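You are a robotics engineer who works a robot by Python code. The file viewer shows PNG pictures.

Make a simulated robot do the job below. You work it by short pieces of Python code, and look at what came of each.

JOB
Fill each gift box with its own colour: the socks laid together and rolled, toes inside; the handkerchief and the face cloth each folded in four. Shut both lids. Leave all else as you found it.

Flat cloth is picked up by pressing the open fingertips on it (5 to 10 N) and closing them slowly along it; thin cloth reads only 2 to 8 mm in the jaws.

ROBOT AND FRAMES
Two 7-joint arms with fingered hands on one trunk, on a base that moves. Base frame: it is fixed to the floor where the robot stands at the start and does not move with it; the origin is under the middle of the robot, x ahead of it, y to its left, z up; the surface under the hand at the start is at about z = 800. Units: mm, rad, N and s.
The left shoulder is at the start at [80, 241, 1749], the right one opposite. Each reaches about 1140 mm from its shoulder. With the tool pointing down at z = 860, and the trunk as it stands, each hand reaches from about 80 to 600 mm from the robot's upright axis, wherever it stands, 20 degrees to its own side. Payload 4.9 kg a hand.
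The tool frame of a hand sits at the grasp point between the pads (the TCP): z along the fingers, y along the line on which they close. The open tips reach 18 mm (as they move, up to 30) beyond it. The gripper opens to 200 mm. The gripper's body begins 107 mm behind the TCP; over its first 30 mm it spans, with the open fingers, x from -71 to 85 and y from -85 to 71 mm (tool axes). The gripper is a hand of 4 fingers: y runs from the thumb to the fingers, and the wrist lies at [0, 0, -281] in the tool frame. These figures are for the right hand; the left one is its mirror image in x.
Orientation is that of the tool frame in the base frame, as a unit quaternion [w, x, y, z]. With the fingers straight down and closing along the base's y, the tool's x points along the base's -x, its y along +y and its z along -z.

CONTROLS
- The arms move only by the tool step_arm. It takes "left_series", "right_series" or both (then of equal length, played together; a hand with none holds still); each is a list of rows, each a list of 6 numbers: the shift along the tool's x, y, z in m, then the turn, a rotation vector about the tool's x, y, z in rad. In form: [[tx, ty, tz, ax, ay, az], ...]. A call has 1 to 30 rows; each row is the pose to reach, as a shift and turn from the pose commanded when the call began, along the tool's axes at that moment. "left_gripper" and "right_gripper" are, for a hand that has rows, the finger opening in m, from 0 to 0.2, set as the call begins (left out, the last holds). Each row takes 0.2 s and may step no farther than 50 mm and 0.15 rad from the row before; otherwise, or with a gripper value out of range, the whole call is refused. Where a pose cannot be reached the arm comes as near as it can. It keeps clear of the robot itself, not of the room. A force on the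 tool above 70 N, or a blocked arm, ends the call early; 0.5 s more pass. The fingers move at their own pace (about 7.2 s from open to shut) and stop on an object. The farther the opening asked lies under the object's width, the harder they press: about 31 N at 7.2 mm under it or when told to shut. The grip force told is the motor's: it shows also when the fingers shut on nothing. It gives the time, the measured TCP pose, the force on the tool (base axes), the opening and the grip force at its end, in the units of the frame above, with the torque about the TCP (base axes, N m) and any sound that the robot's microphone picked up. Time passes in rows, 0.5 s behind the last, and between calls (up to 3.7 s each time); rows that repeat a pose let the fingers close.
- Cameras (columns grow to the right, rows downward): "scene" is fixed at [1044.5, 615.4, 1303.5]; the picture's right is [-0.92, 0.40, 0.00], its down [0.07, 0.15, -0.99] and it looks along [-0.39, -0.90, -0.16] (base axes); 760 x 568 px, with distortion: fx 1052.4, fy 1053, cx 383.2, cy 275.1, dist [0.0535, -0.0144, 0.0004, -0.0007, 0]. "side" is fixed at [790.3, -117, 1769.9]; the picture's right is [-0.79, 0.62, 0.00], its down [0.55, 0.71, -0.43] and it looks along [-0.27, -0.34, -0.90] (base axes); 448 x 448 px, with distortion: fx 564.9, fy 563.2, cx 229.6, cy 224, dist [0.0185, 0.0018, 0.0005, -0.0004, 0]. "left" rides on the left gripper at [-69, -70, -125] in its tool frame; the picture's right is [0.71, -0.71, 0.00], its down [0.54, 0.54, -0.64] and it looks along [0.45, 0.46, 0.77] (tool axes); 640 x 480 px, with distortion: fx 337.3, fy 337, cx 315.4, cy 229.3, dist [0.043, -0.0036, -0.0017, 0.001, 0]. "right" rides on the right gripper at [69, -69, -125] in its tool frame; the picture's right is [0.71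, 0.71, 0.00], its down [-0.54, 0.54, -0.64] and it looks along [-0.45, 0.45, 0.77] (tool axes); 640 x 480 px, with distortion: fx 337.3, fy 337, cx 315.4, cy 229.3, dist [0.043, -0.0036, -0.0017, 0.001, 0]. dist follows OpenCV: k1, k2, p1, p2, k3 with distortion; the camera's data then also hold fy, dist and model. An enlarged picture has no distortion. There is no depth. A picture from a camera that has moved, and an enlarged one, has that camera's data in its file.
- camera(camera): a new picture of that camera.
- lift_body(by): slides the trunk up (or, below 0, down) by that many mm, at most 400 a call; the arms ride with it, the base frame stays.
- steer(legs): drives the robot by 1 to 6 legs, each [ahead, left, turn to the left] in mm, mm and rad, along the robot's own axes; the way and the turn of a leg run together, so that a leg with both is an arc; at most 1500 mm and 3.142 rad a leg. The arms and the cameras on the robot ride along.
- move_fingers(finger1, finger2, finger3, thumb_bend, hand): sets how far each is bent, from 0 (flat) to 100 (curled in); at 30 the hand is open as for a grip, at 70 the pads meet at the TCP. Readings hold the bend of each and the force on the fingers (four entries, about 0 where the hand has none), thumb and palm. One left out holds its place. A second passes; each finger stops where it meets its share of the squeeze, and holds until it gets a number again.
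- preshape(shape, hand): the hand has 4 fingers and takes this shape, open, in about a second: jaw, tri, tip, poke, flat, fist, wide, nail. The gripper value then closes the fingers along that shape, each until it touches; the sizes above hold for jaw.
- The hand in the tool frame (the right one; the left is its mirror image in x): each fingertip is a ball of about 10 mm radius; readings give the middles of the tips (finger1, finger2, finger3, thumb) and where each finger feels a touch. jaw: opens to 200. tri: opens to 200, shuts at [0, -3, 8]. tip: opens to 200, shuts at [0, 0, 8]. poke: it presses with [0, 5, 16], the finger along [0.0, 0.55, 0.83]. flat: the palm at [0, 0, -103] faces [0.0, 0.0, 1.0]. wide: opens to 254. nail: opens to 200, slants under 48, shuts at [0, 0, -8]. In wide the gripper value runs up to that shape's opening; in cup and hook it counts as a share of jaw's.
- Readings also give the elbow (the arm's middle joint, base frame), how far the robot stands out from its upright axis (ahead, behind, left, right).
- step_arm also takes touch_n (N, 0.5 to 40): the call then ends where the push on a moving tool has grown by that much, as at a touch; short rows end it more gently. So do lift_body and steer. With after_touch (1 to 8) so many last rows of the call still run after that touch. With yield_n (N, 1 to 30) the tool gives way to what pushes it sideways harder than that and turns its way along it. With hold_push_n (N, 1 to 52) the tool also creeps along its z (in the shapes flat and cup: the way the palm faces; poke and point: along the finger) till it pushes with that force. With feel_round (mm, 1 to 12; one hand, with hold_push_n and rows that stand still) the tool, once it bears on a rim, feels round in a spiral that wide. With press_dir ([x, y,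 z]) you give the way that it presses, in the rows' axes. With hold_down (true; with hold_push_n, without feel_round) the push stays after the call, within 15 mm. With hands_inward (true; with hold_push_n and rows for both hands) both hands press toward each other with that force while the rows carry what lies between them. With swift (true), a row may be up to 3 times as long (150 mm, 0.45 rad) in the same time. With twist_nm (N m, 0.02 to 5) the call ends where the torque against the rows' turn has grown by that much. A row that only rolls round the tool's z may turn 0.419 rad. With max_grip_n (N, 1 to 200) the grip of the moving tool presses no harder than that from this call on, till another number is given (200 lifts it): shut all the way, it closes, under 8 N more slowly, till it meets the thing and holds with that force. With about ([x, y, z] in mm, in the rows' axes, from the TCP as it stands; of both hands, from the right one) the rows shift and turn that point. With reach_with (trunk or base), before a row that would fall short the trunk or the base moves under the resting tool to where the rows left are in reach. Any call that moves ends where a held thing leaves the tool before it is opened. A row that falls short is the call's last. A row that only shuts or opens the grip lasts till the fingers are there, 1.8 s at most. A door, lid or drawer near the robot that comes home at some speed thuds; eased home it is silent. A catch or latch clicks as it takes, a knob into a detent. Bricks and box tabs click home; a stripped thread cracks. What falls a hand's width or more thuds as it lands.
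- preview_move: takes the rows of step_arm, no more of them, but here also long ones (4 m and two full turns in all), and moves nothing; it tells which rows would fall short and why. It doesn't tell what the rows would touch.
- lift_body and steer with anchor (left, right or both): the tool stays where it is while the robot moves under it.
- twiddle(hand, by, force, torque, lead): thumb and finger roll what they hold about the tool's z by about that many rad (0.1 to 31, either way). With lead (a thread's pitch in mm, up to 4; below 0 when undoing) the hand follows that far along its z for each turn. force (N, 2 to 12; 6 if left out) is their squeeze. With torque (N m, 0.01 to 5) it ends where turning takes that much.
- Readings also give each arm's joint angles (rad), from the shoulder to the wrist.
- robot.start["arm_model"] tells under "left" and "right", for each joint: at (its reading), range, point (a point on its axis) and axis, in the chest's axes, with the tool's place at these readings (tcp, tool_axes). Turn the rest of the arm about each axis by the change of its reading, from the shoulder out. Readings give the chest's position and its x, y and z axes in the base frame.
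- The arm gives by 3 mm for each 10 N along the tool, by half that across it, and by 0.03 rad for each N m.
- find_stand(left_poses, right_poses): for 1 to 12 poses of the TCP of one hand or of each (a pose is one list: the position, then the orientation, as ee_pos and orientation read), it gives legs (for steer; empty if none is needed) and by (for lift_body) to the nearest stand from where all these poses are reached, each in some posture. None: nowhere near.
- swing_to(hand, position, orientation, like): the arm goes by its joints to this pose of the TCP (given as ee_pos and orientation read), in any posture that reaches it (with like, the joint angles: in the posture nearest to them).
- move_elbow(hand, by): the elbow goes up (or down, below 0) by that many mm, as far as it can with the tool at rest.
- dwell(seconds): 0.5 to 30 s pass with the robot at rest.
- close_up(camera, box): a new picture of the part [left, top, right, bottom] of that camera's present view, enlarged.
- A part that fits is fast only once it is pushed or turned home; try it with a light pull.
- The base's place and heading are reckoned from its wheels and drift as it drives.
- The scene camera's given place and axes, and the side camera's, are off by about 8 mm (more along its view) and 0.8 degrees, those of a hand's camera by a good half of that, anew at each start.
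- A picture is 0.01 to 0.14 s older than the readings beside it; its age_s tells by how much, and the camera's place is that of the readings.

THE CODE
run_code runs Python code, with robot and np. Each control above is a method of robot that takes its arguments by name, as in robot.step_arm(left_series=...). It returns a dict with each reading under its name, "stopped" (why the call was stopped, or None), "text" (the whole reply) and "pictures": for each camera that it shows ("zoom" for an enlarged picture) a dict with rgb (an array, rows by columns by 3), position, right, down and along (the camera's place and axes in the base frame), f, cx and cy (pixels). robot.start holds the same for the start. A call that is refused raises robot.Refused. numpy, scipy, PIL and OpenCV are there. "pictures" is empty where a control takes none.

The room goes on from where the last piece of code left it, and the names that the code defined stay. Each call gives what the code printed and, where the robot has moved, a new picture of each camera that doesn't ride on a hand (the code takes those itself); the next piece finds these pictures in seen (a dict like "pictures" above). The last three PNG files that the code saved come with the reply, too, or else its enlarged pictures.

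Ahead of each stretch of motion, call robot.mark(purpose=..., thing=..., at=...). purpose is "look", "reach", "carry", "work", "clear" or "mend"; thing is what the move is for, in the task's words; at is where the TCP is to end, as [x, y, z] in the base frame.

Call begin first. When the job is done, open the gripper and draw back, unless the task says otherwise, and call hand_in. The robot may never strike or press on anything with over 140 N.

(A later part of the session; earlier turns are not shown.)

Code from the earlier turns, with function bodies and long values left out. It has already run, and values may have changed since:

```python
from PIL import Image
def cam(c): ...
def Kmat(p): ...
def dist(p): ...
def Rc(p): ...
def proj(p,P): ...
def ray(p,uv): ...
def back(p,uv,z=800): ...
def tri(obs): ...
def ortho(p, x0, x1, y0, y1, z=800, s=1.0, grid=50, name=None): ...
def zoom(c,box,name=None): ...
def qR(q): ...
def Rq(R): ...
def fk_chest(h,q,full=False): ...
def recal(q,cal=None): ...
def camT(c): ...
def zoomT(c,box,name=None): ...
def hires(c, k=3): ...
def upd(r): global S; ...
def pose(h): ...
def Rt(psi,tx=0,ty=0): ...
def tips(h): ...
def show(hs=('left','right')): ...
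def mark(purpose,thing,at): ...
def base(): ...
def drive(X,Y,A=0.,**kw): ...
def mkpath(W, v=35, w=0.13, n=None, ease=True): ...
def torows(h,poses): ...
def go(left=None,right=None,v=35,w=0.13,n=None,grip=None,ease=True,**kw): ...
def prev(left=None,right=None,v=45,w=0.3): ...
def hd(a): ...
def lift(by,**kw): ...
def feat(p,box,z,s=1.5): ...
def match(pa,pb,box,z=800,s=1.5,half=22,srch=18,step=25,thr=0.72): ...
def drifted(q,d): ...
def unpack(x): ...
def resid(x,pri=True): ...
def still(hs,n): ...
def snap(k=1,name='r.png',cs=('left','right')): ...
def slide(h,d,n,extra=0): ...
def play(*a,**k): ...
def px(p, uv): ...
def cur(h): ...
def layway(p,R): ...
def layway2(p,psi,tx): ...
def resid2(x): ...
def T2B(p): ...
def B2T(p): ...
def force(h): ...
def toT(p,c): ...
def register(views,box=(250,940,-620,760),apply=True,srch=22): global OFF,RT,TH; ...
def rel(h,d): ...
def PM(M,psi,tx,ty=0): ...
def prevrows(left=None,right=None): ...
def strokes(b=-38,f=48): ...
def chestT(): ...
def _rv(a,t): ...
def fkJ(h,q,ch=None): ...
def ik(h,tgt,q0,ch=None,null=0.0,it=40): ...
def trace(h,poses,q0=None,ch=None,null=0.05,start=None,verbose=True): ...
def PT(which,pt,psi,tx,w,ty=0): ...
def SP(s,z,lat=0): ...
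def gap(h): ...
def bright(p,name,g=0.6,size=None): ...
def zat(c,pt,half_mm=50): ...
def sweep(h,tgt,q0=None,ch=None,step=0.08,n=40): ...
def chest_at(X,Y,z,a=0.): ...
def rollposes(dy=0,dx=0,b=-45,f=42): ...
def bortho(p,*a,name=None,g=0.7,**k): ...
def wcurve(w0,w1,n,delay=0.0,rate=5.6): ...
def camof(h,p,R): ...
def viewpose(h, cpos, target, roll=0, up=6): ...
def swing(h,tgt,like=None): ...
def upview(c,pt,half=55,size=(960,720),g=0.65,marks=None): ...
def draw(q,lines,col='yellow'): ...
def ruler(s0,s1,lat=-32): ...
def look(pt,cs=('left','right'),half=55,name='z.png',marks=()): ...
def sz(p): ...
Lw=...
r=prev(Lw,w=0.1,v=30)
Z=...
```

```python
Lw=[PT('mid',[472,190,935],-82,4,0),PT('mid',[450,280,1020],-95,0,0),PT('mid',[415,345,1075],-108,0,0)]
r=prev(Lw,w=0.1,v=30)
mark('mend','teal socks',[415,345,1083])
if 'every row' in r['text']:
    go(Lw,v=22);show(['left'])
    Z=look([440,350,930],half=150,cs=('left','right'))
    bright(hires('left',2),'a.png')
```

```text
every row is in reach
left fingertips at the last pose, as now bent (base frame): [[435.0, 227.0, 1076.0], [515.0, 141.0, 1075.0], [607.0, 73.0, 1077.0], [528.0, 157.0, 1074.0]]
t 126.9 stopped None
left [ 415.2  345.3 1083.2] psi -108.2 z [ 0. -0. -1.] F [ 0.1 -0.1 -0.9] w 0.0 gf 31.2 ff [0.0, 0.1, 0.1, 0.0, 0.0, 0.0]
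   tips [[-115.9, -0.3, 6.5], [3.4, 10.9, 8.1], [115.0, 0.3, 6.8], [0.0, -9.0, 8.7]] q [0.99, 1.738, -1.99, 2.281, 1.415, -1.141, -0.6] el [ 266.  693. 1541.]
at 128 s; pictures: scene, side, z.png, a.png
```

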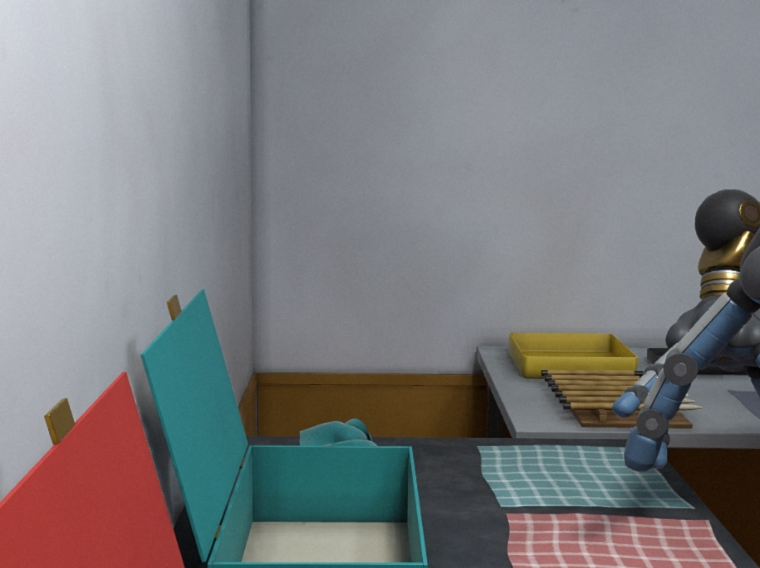

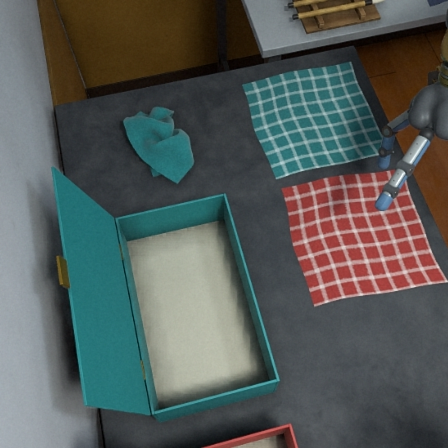

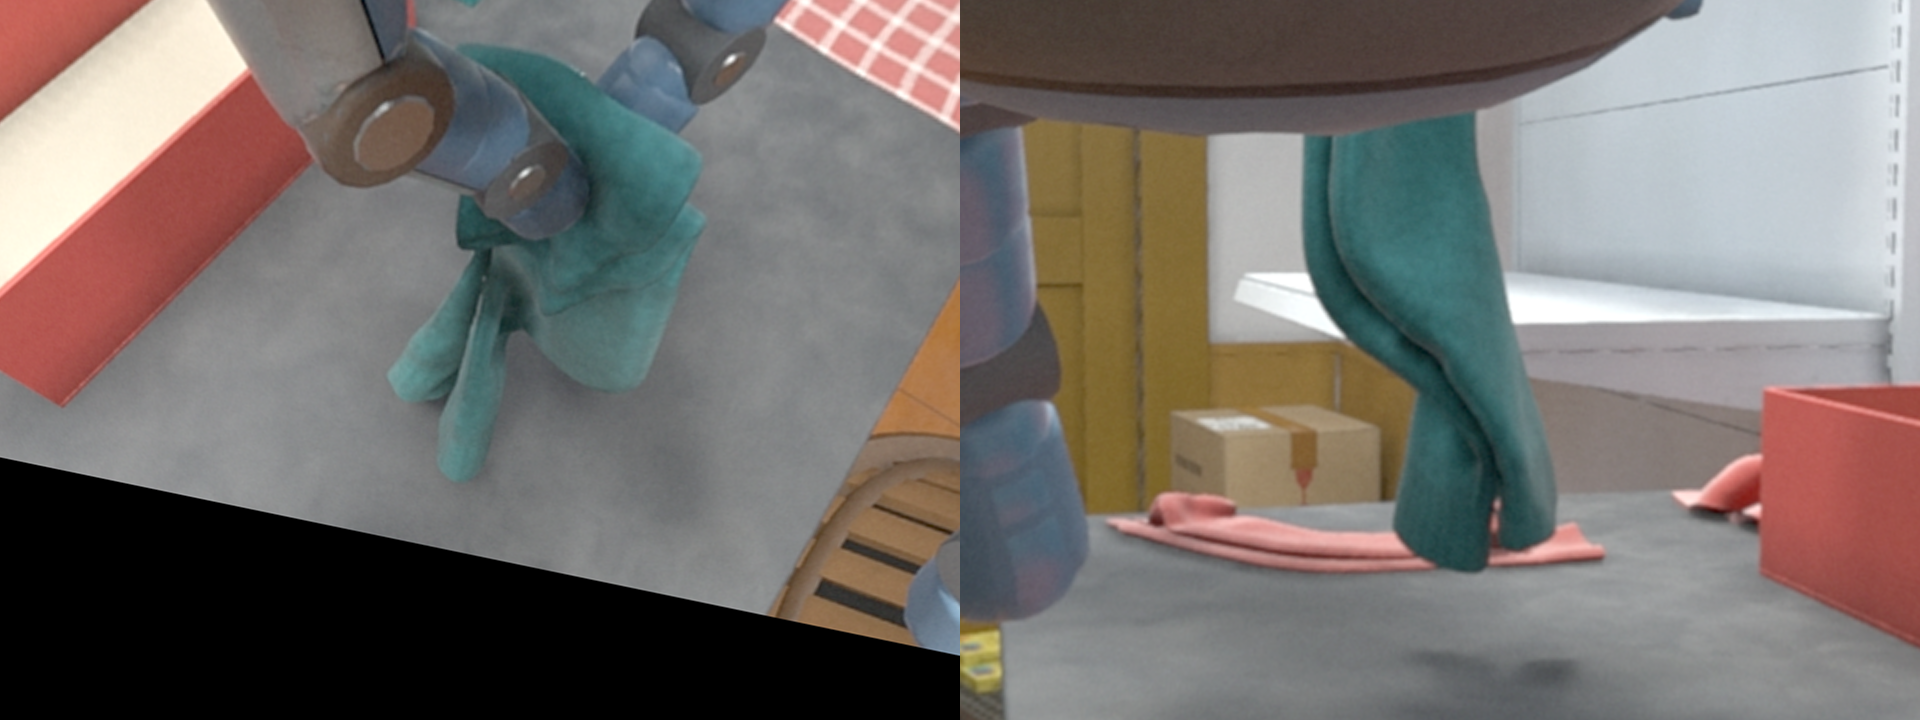

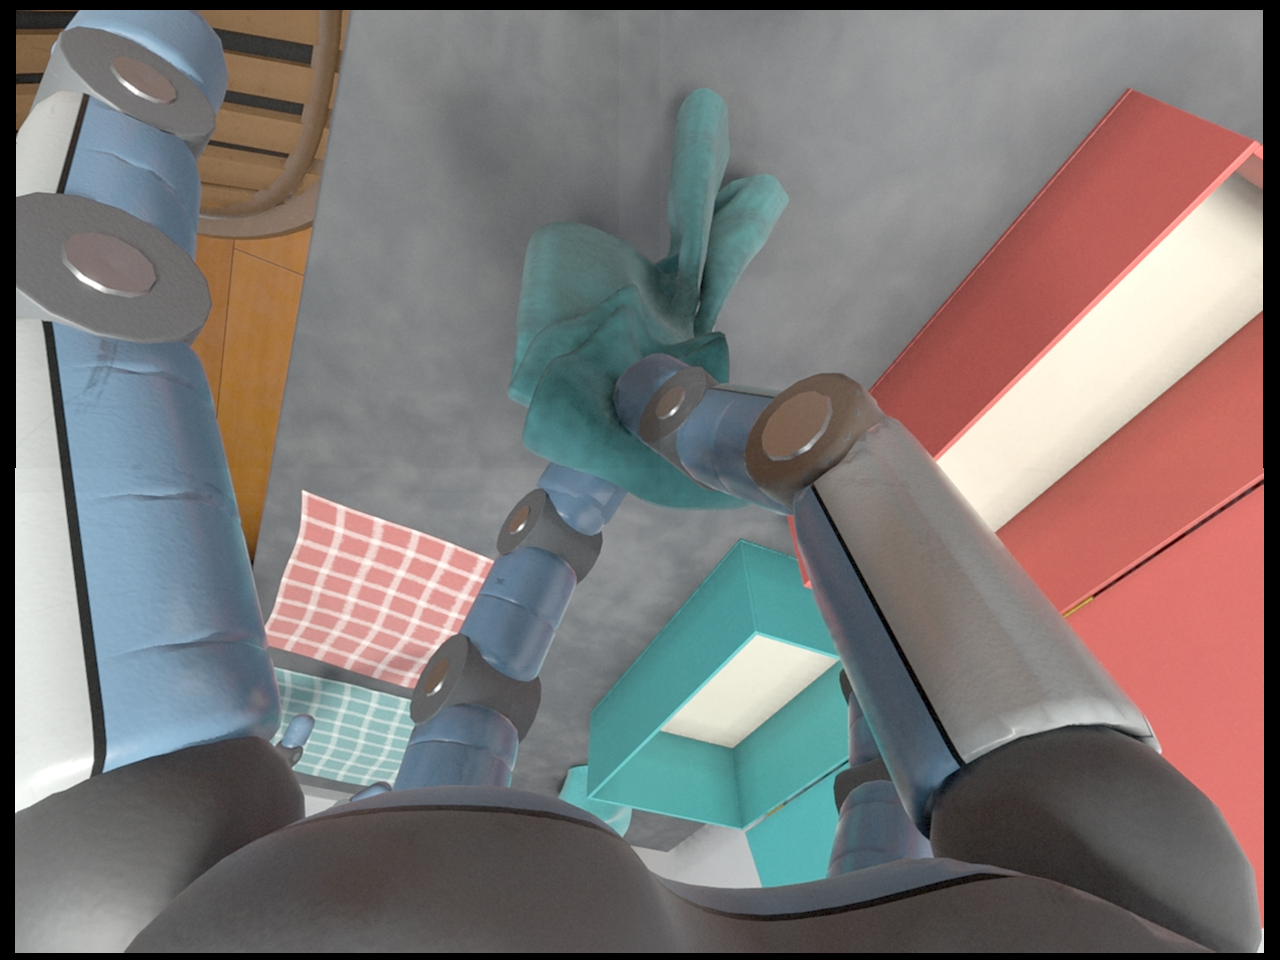

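```python
for uv in ([520,570],[570,549]):
    d=ray(Z['right'],uv)[0];o=Z['right']['position'];print((o+d*(350-o[1])/d[1]).round())
Lw=[PT('mid',[450,405,1076],-155,0,0),PT('mid',[490,440,1066],-205,0,0),PT('mid',[486,415,1040],-205,0,0),PT('mid',[472,335,1022],-200,0,0)]
r=prev(Lw,w=0.14,v=30)
if 'every row' in r['text']:
    go(Lw,v=18,w=0.12);show(['left'])
    Z=look([480,360,900],half=130,cs=('left','right'))
    bright(hires('left',2),'a.png')
```

```text
[457. 350. 840.]
[480. 350. 848.]
every row is in reach
left fingertips at the last pose, as now bent (base frame): [[650.0, 201.0, 1024.0], [559.0, 123.0, 1022.0], [490.0, 35.0, 1024.0], [576.0, 112.0, 1021.0]]
t 137.1 stopped None
left [ 472.7  334.8 1030.3] psi 159.9 z [-0.  0. -1.] F [-0.9  1.3  0.7] w 0.0 gf 31.3 ff [0.0, 0.0, 0.1, 0.0, 0.1, 0.0]
   tips [[-115.9, -0.3, 6.5], [7.5, 11.1, 8.3], [115.0, 0.3, 6.8], [-0.8, -8.2, 8.8]] q [0.866, 1.682, -2.077, 2.08, 1.41, -1.077, -2.267] el [ 308.  659. 1514.]
at 139 s; pictures: scene, side, z.png, a.png
```

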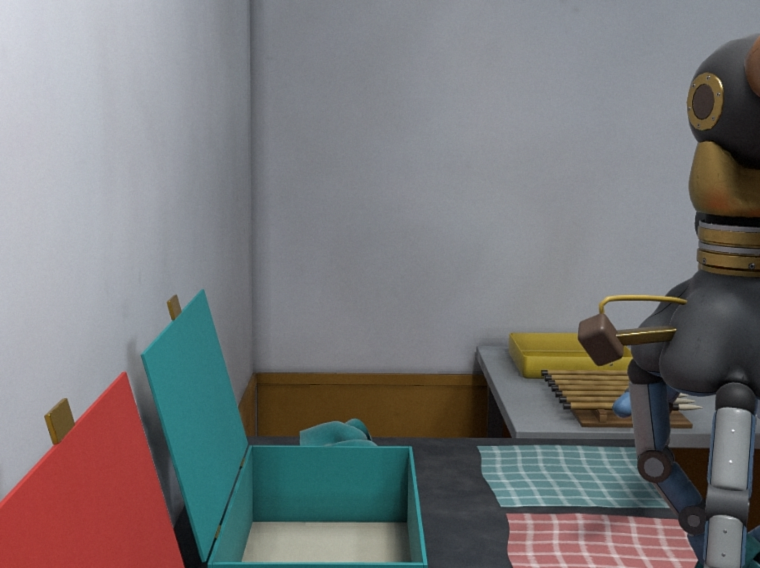

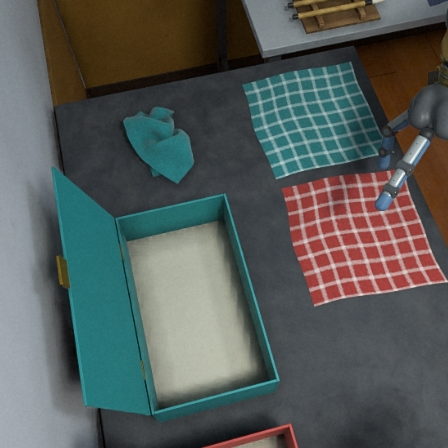

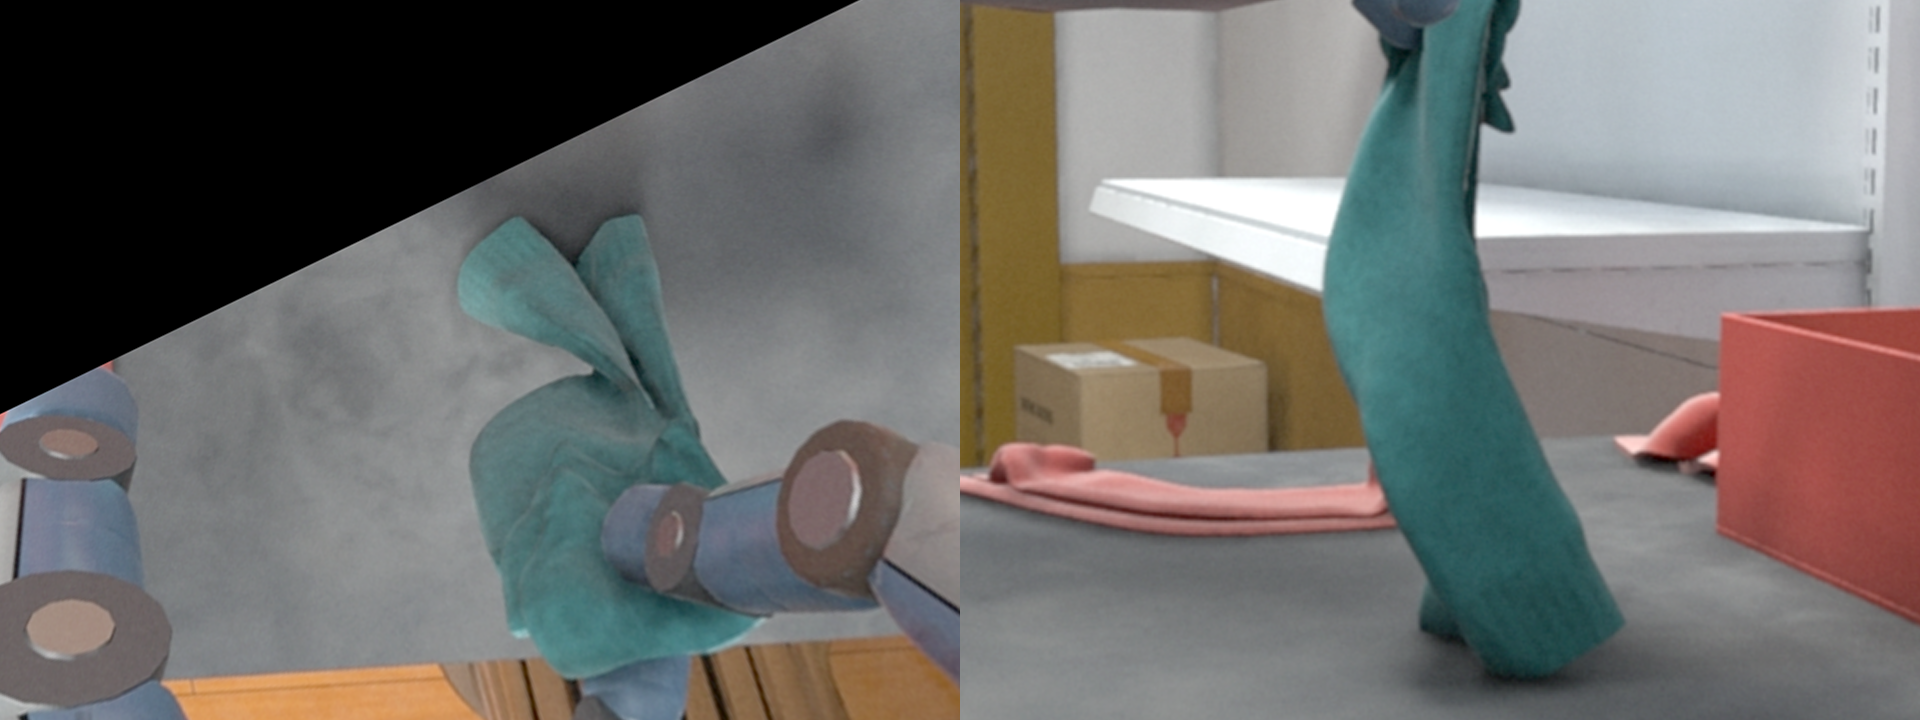

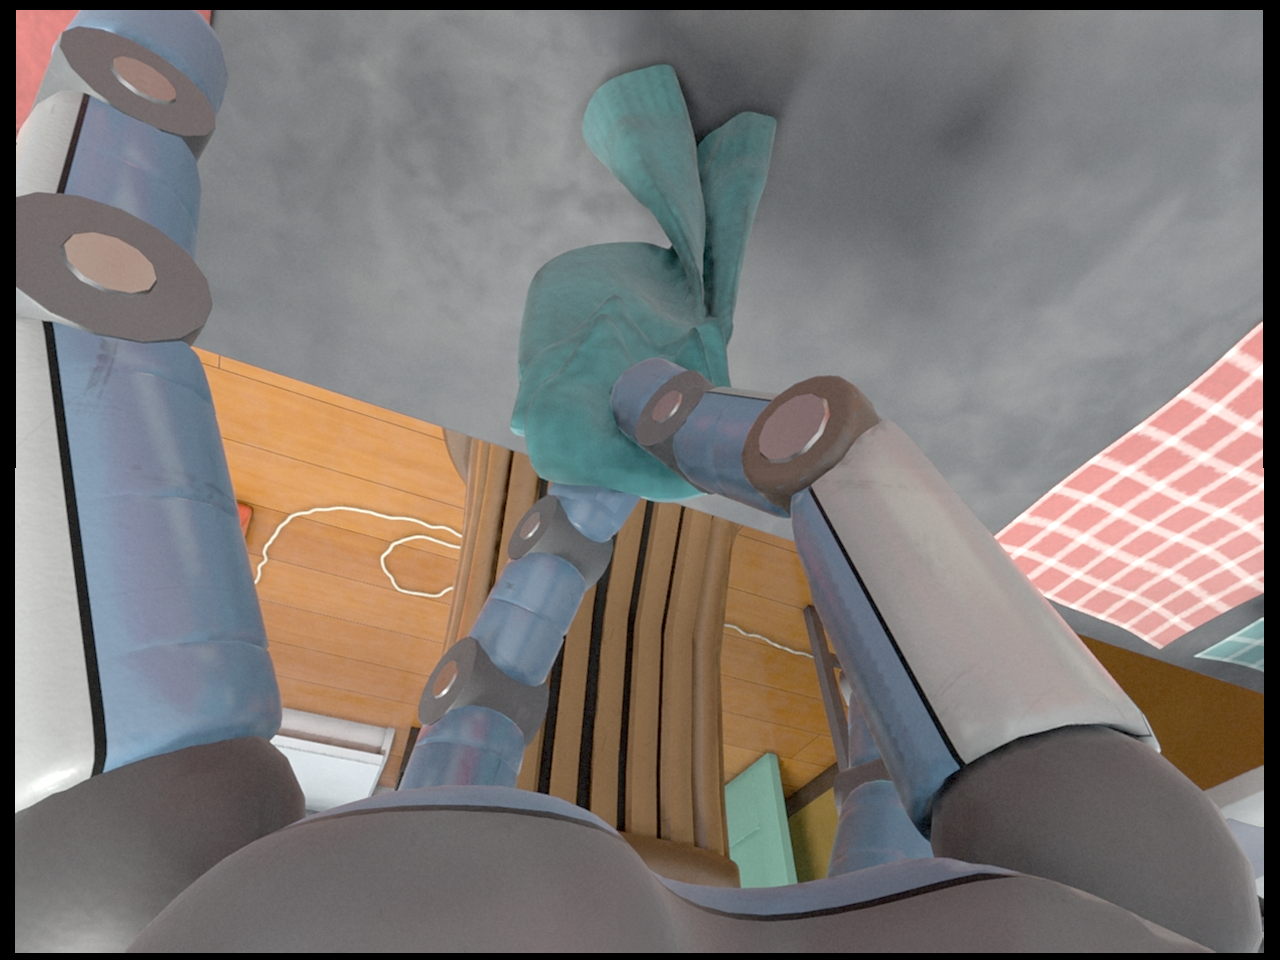

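```python
Lw=[PT('mid',[458,258,972],-165,0,0),PT('mid',[452,188,915],-105,0,0),PT('mid',[470,140,872],-76,5,0),PT('mid',[482,112,857],-70,8,0)]
r=prev(Lw,w=0.14,v=30)
if 'every row' in r['text']:
    go(Lw,v=18,w=0.13,max_grip_n=14);show(['left'])
    P=snap(2);Z=look([478,150,830],half=80,cs=('left','right'))
    a=bortho(P['left'],330,640,60,450,z=808,s=2.4,grid=25,name='o.png')
```

```text
every row is in reach
left fingertips at the last pose, as now bent (base frame): [[373.0, -83.0, 858.0], [495.0, -101.0, 855.0], [603.0, -98.0, 859.0], [489.0, -82.0, 858.0]]
t 146.9 stopped None
left [482.4 110.3 864.6] psi -70.1 z [-0.05  0.14 -0.99] F [-0.3  0.1 -1.4] w 0.0 gf 13.6 ff [0.0, 0.1, 0.1, 0.0, 0.1, 0.0]
   tips [[-115.9, -0.3, 6.5], [2.9, 12.2, 9.4], [115.0, 0.3, 6.8], [0.1, -9.5, 8.3]] q [0.372, 1.112, -1.883, 1.592, 1.1, -1.443, 0.134] el [ 373.  450. 1273.]
at 149 s; pictures: scene, side, r.png, z.png, o.png
```

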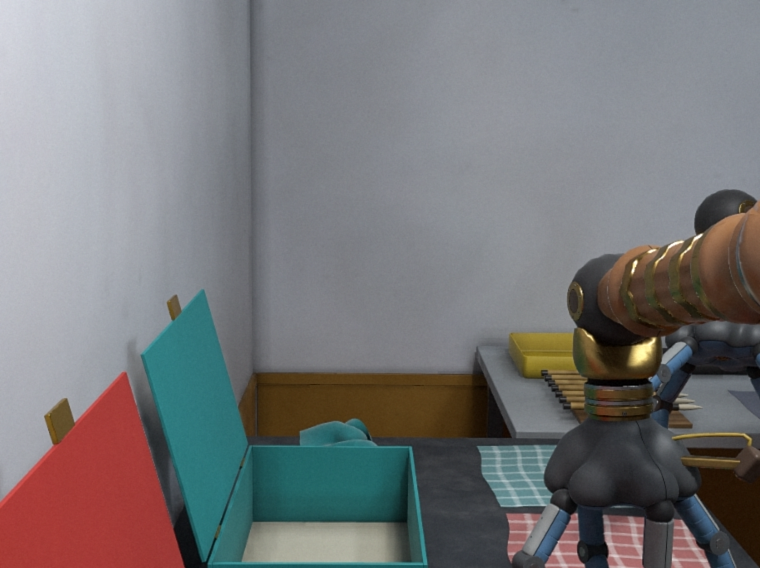

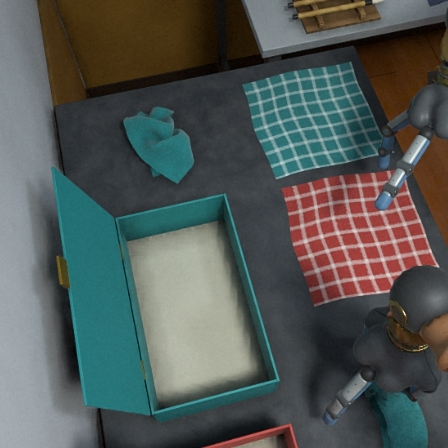

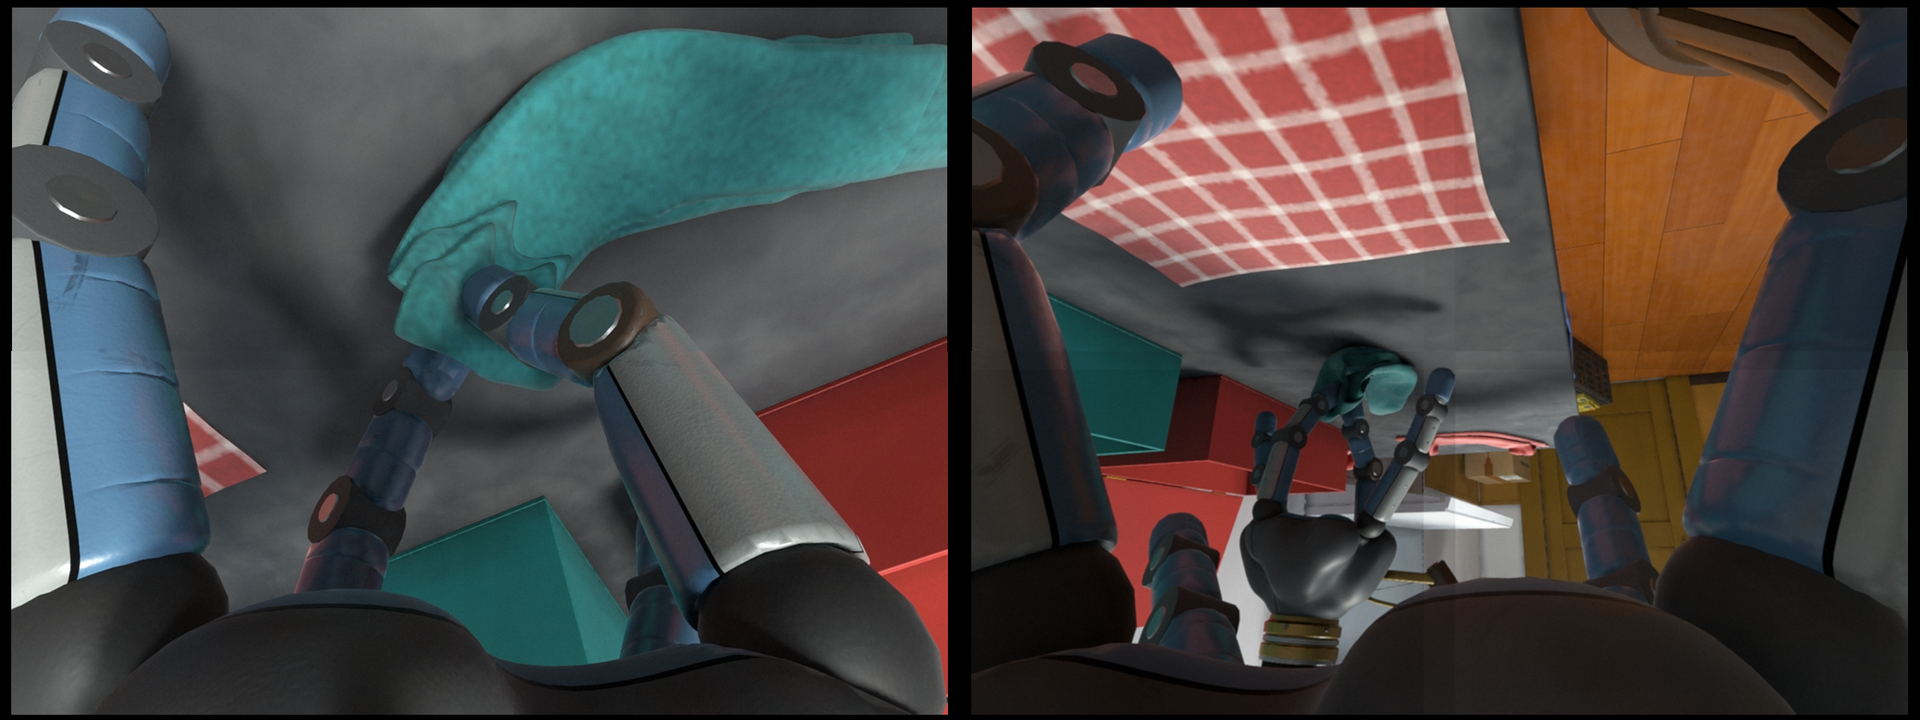

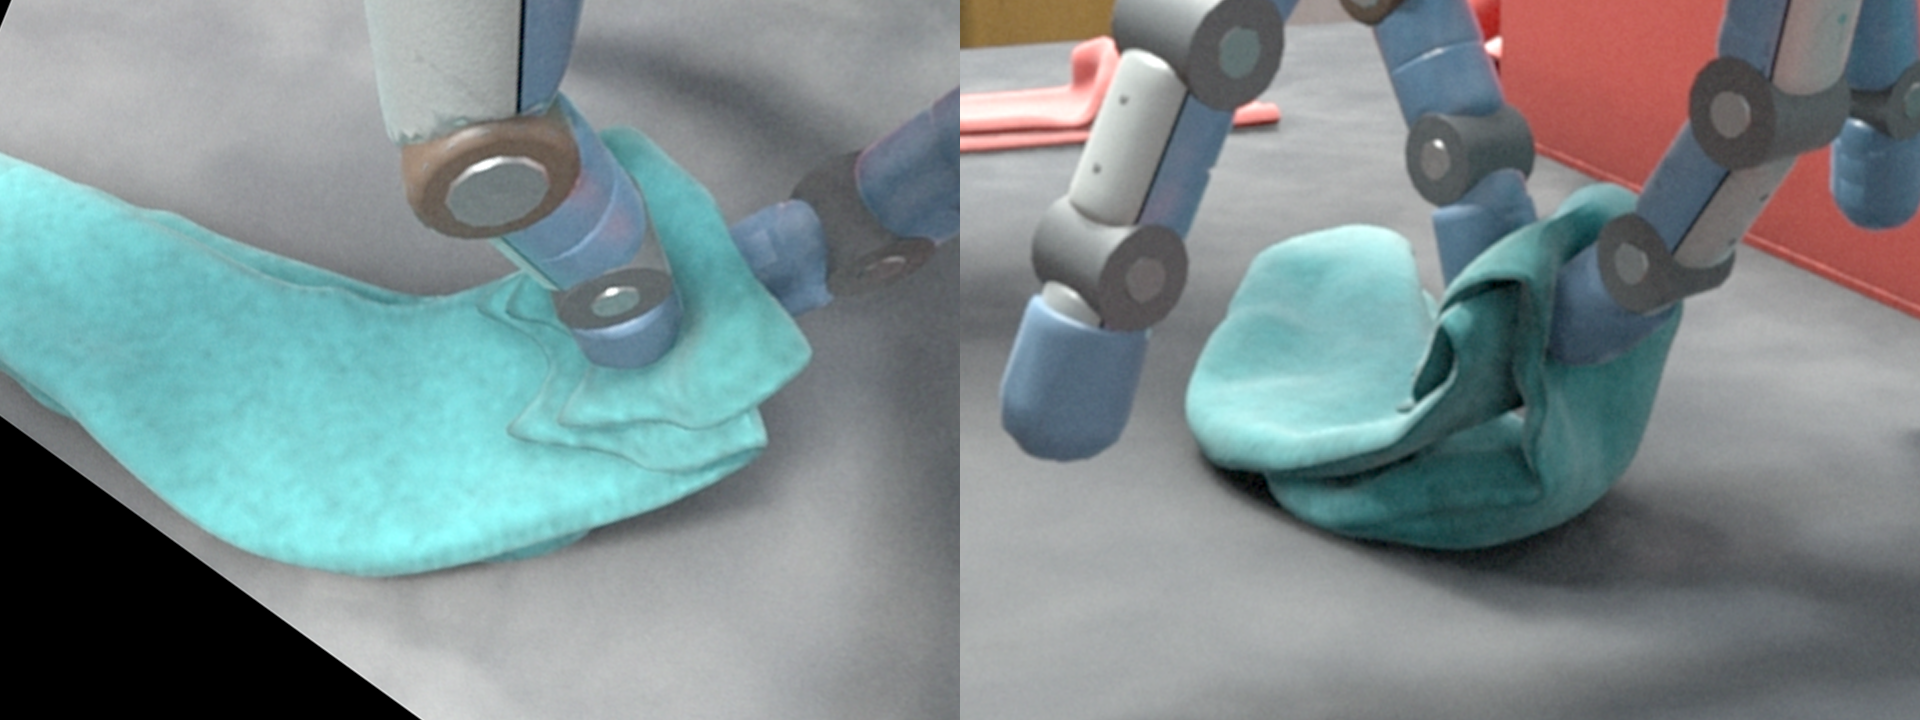

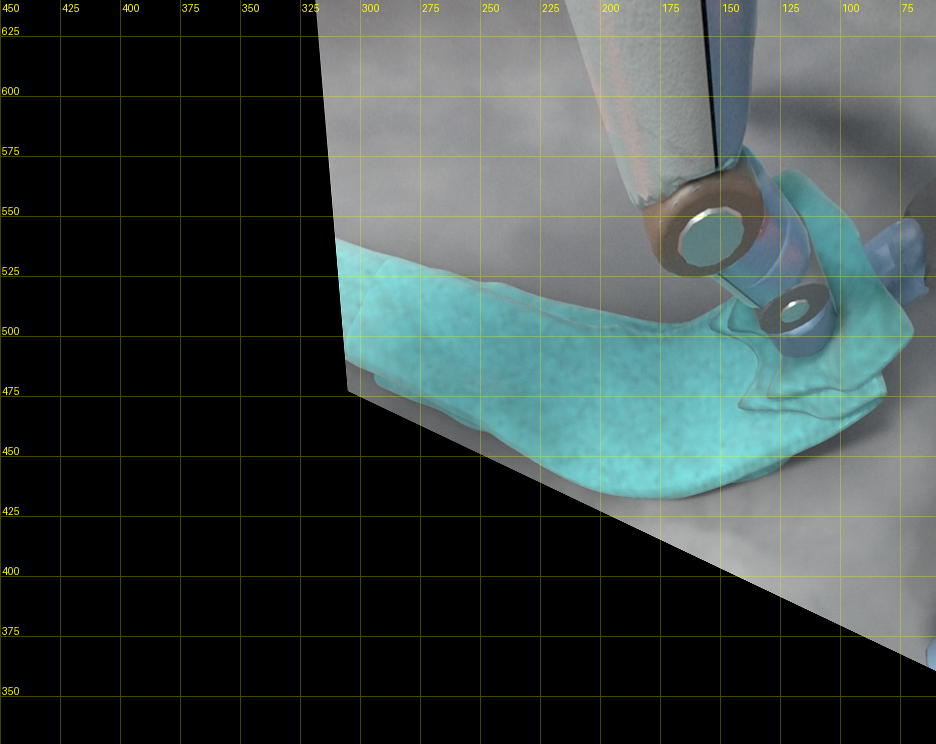

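```python
O=np.array([482,111,0.]);PSI=110.
def PB(which,s,z,tx,w,lat=0,dpsi=0):
    # thumb leads (toward the tail); tx>0 leans toward the tail. which: 'lead' thumb, 'back' finger
    return PT({'lead':'rear','back':'front','mid':'mid'}[which],SP(s,z,lat),PSI-180+dpsi,-tx,w)
Lw=[PB('mid',16,859,15,0),PB('mid',40,852,38,0,dpsi=-2),PB('mid',50,828,45,0,lat=-1,dpsi=-4)]
r=prev(Lw,w=0.14,v=30)
mark('work','teal socks',Lw[-1][0])
if 'every row' in r['text']:
    go(Lw,v=9,w=0.11);show(['left']);print(sz(tips('left')[1]),sz(tips('left')[3]))
    Z=look(SP(42,825),half=60,cs=('left','right'),marks=ruler(0,100,36))
```

```text
every row is in reach
left fingertips at the last pose, as now bent (base frame): [[378.0, -25.0, 829.0], [494.0, -51.0, 836.0], [607.0, -55.0, 830.0], [493.0, -36.0, 821.0]]
t 154.7 stopped None
left [464.6 164.4 833.4] psi -74.0 z [ 0.19 -0.68 -0.71] F [-0.9 -1.5  3. ] w 0.0 gf 13.7 ff [0.1, 0.0, 0.0, 0.0, 0.1, 0.0]
   tips [[-115.9, -0.3, 6.5], [2.7, 12.5, 8.7], [115.0, 0.3, 6.8], [0.1, -8.3, 8.4]] q [1.072, 1.03, -2.227, 1.759, 1.293, -0.412, -0.6] el [ 197.  652. 1232.]
[ 41.   -3.5 836. ] [ 56.1  -2.  821.6]
at 155 s; pictures: scene, side, z.png
```

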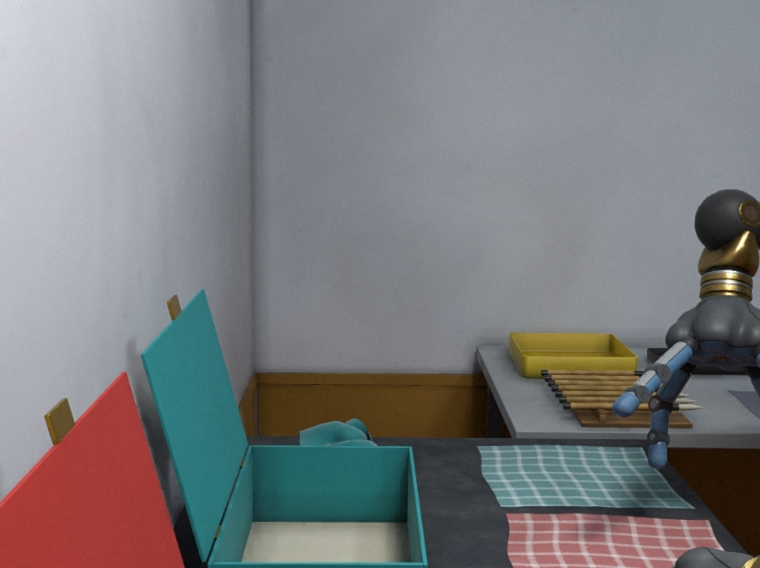

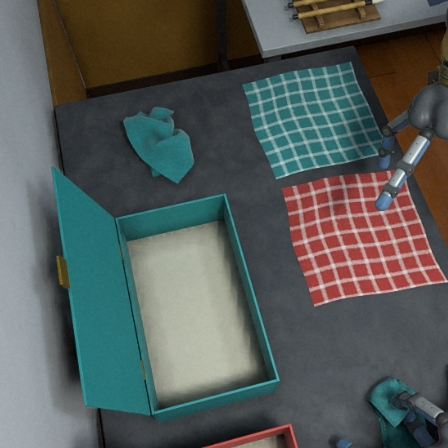

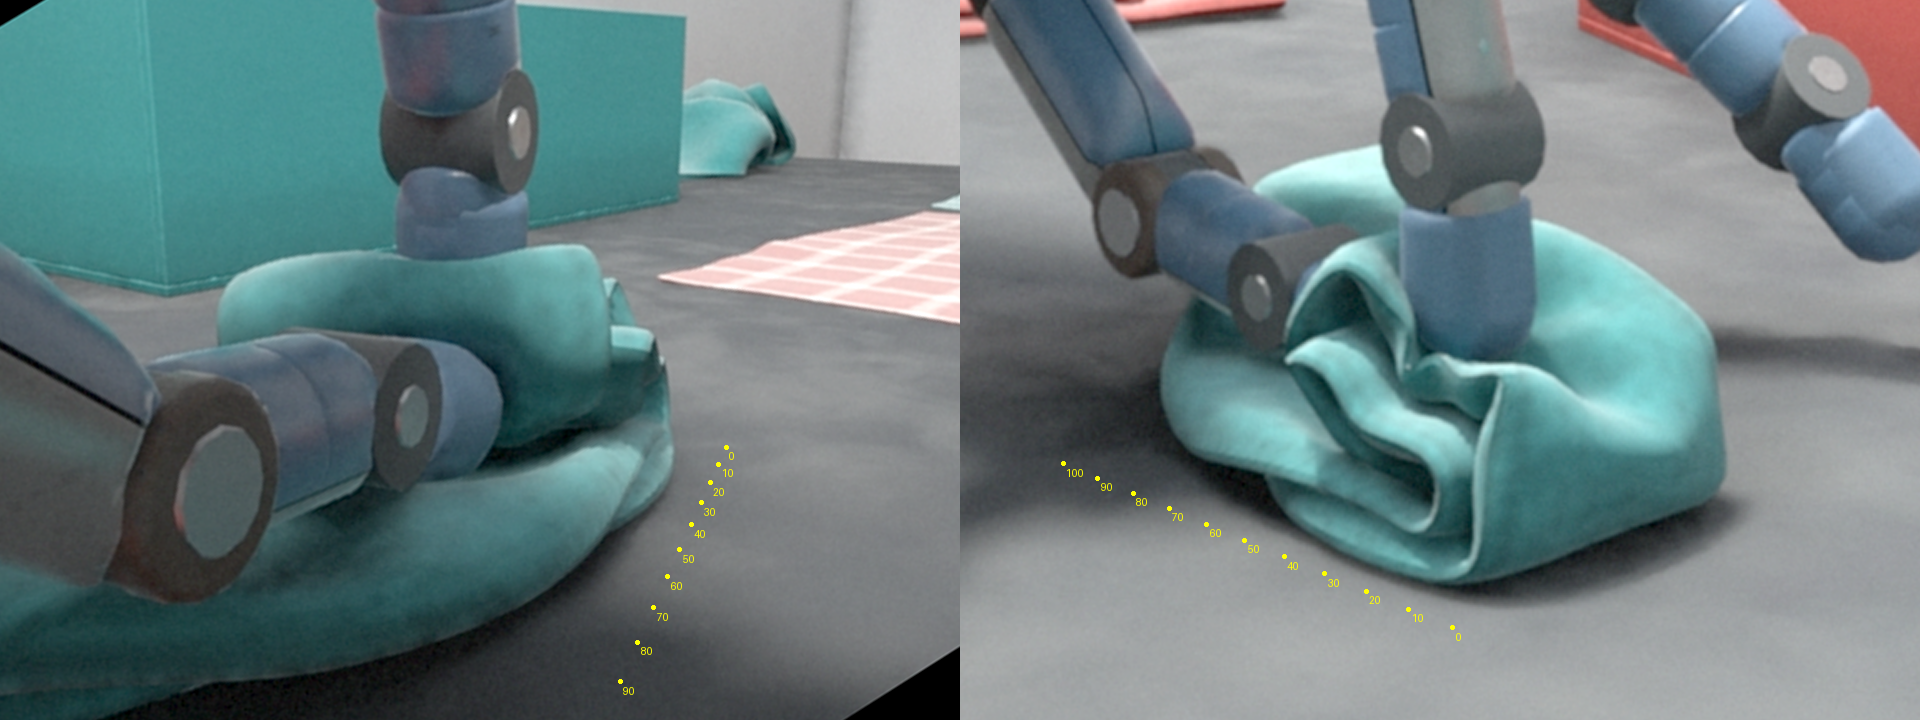

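```python
rows=[PB('back',42,835,45,0,-2,-4),PB('back',43,834.5,39,4,-2,-4),PB('back',45,833.5,31,10,-2,-4),PB('back',47,832,23,16,-2,-4),PB('back',49,831,16,22,-2,-4),PB('back',51,830,9,27,-2,-4),PB('back',52,829,4,28,-2,-4),PB('back',52,829,2,28,-2,-4)]
play({'left':rows},grip={'left':28});show(['left'])
Za=look(SP(45,825),half=60,cs=('left','right'),marks=ruler(0,100,36),name='a.png')
mark('reach','teal socks',SP(20,840))
go([PB('back',50,848,0,28,-2,-4),PB('back',35,868,-8,28,-2,-4)],v=8);show(['left'])
Z=look(SP(45,825),half=60,cs=('left','right'),marks=ruler(0,100,36))
```

```text
t 156.7 stopped None
left [459.8 183.4 837. ] psi -73.8 z [ 0.01 -0.03 -1.  ] F [-1.5 -0.3  0.2] w 27.7 gf 0.0 ff [0.1, 0.0, 0.0, 0.0, 0.0, 0.0]
   tips [[-144.5, -0.1, -12.4], [-0.7, 23.7, 8.2], [145.7, -0.1, -13.2], [0.3, -24.1, 8.2]] q [0.654, 1.136, -2.061, 1.777, 1.009, -1.199, 0.042] el [ 329.  556. 1277.]
t 158.8 stopped None
left [465.8 165.3 879.3] psi -74.2 z [-0.04  0.14 -0.99] F [0.6 0.3 1.6] w 27.7 gf 0.2 ff [0.1, 0.0, 0.0, 0.1, 0.0, 0.1]
   tips [[-144.5, -0.1, -12.4], [-0.7, 23.7, 8.2], [145.7, -0.1, -13.2], [0.3, -24.1, 8.2]] q [0.496, 1.19, -1.983, 1.742, 1.114, -1.401, 0.099] el [ 369.  505. 1302.]
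at 159 s; pictures: scene, side, a.png, z.png
```

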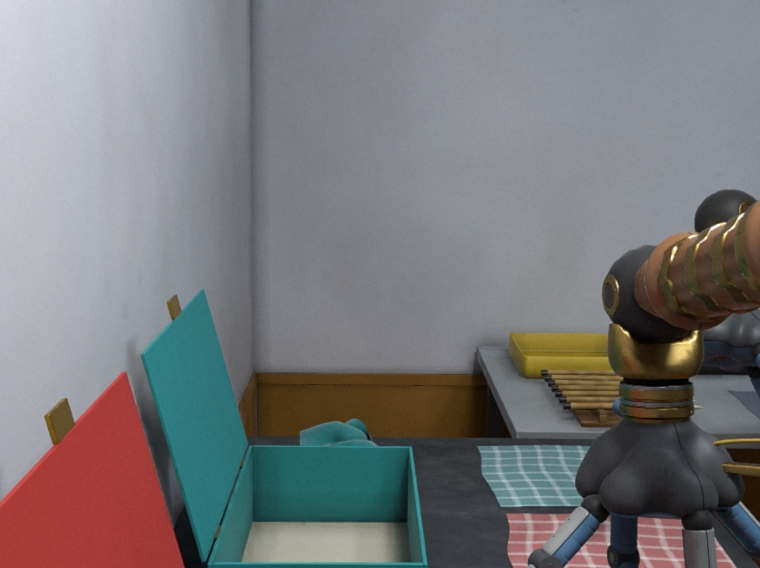

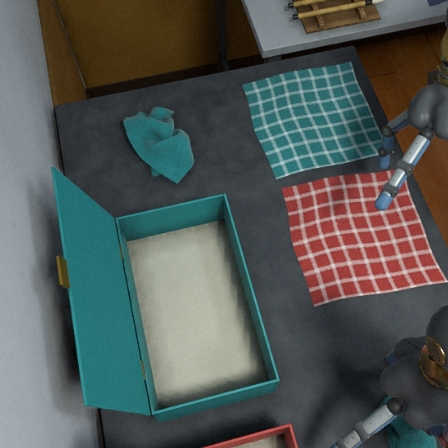

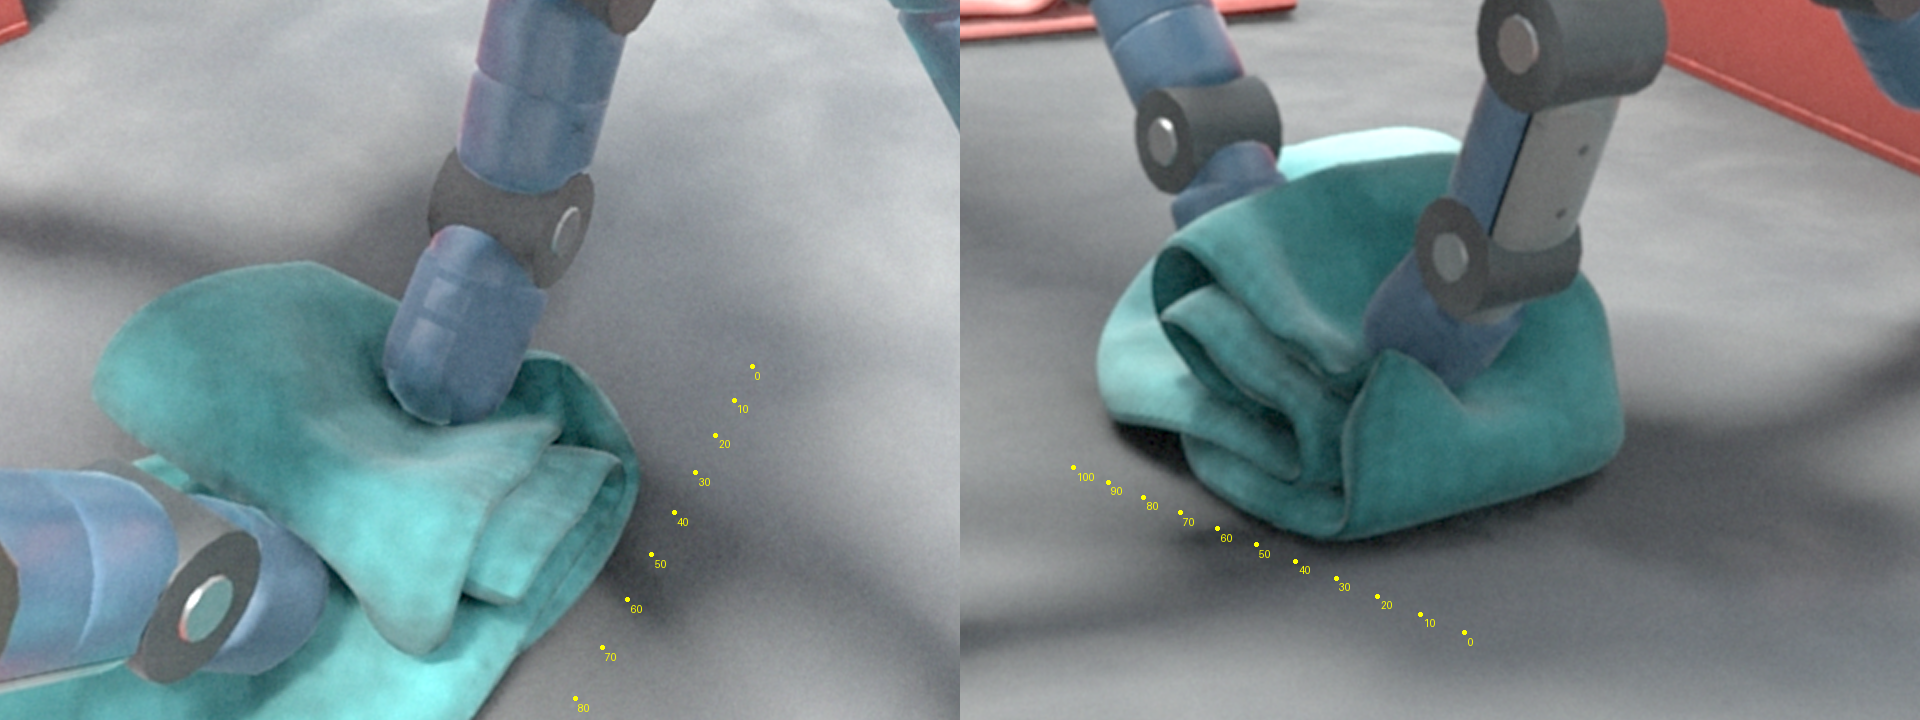

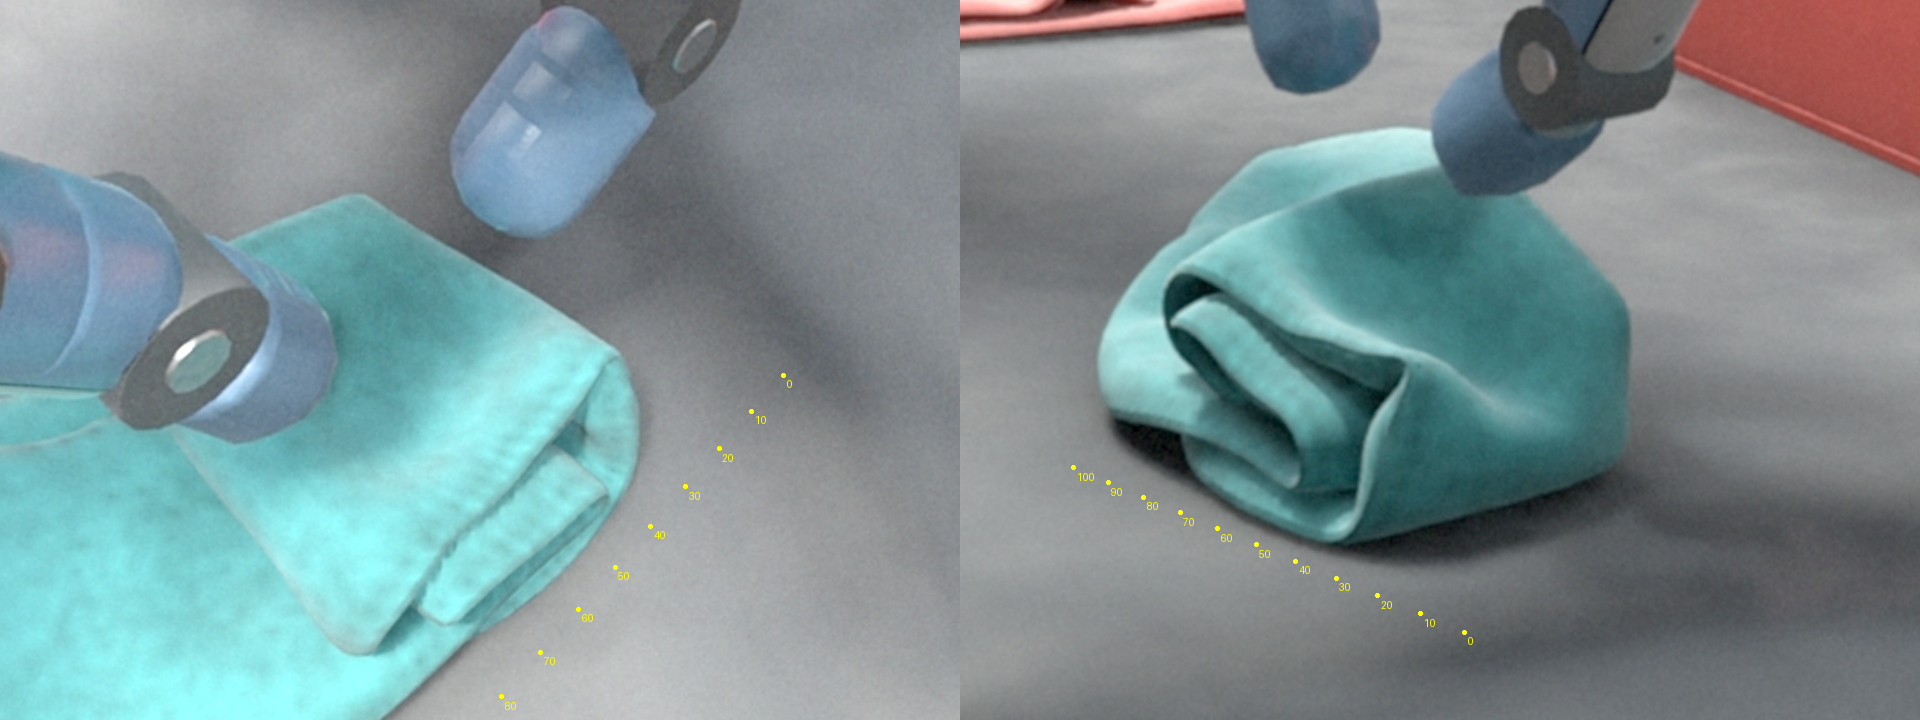

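```python
for a,b in [([615,352],[448,362]),([362,650],[215,280]),([358,197],[665,305]),([636,440],[385,535])]:
    X,e=tri([(Z['left'],a),(Z['right'],b)]);print(X,sz(X),e)
P=snap(2)
bortho(P['left'],380,600,100,400,z=812,s=3.5,grid=25,name='o.png')
```

```text
[454.  135.2 831.8] [ 32.3  18.  831.8] [0.4 0.4]
[431.6 191.9 831.8] [ 93.3  19.7 831.8] [1.4 1.4]
[502.9 157.9 829.1] [ 36.9 -35.7 829.1] [0.1 0.1]
[444.8 132.7 805.6] [ 33.1  27.5 805.6] [3.2 3.2]
at 159 s; pictures: r.png, o.png
```

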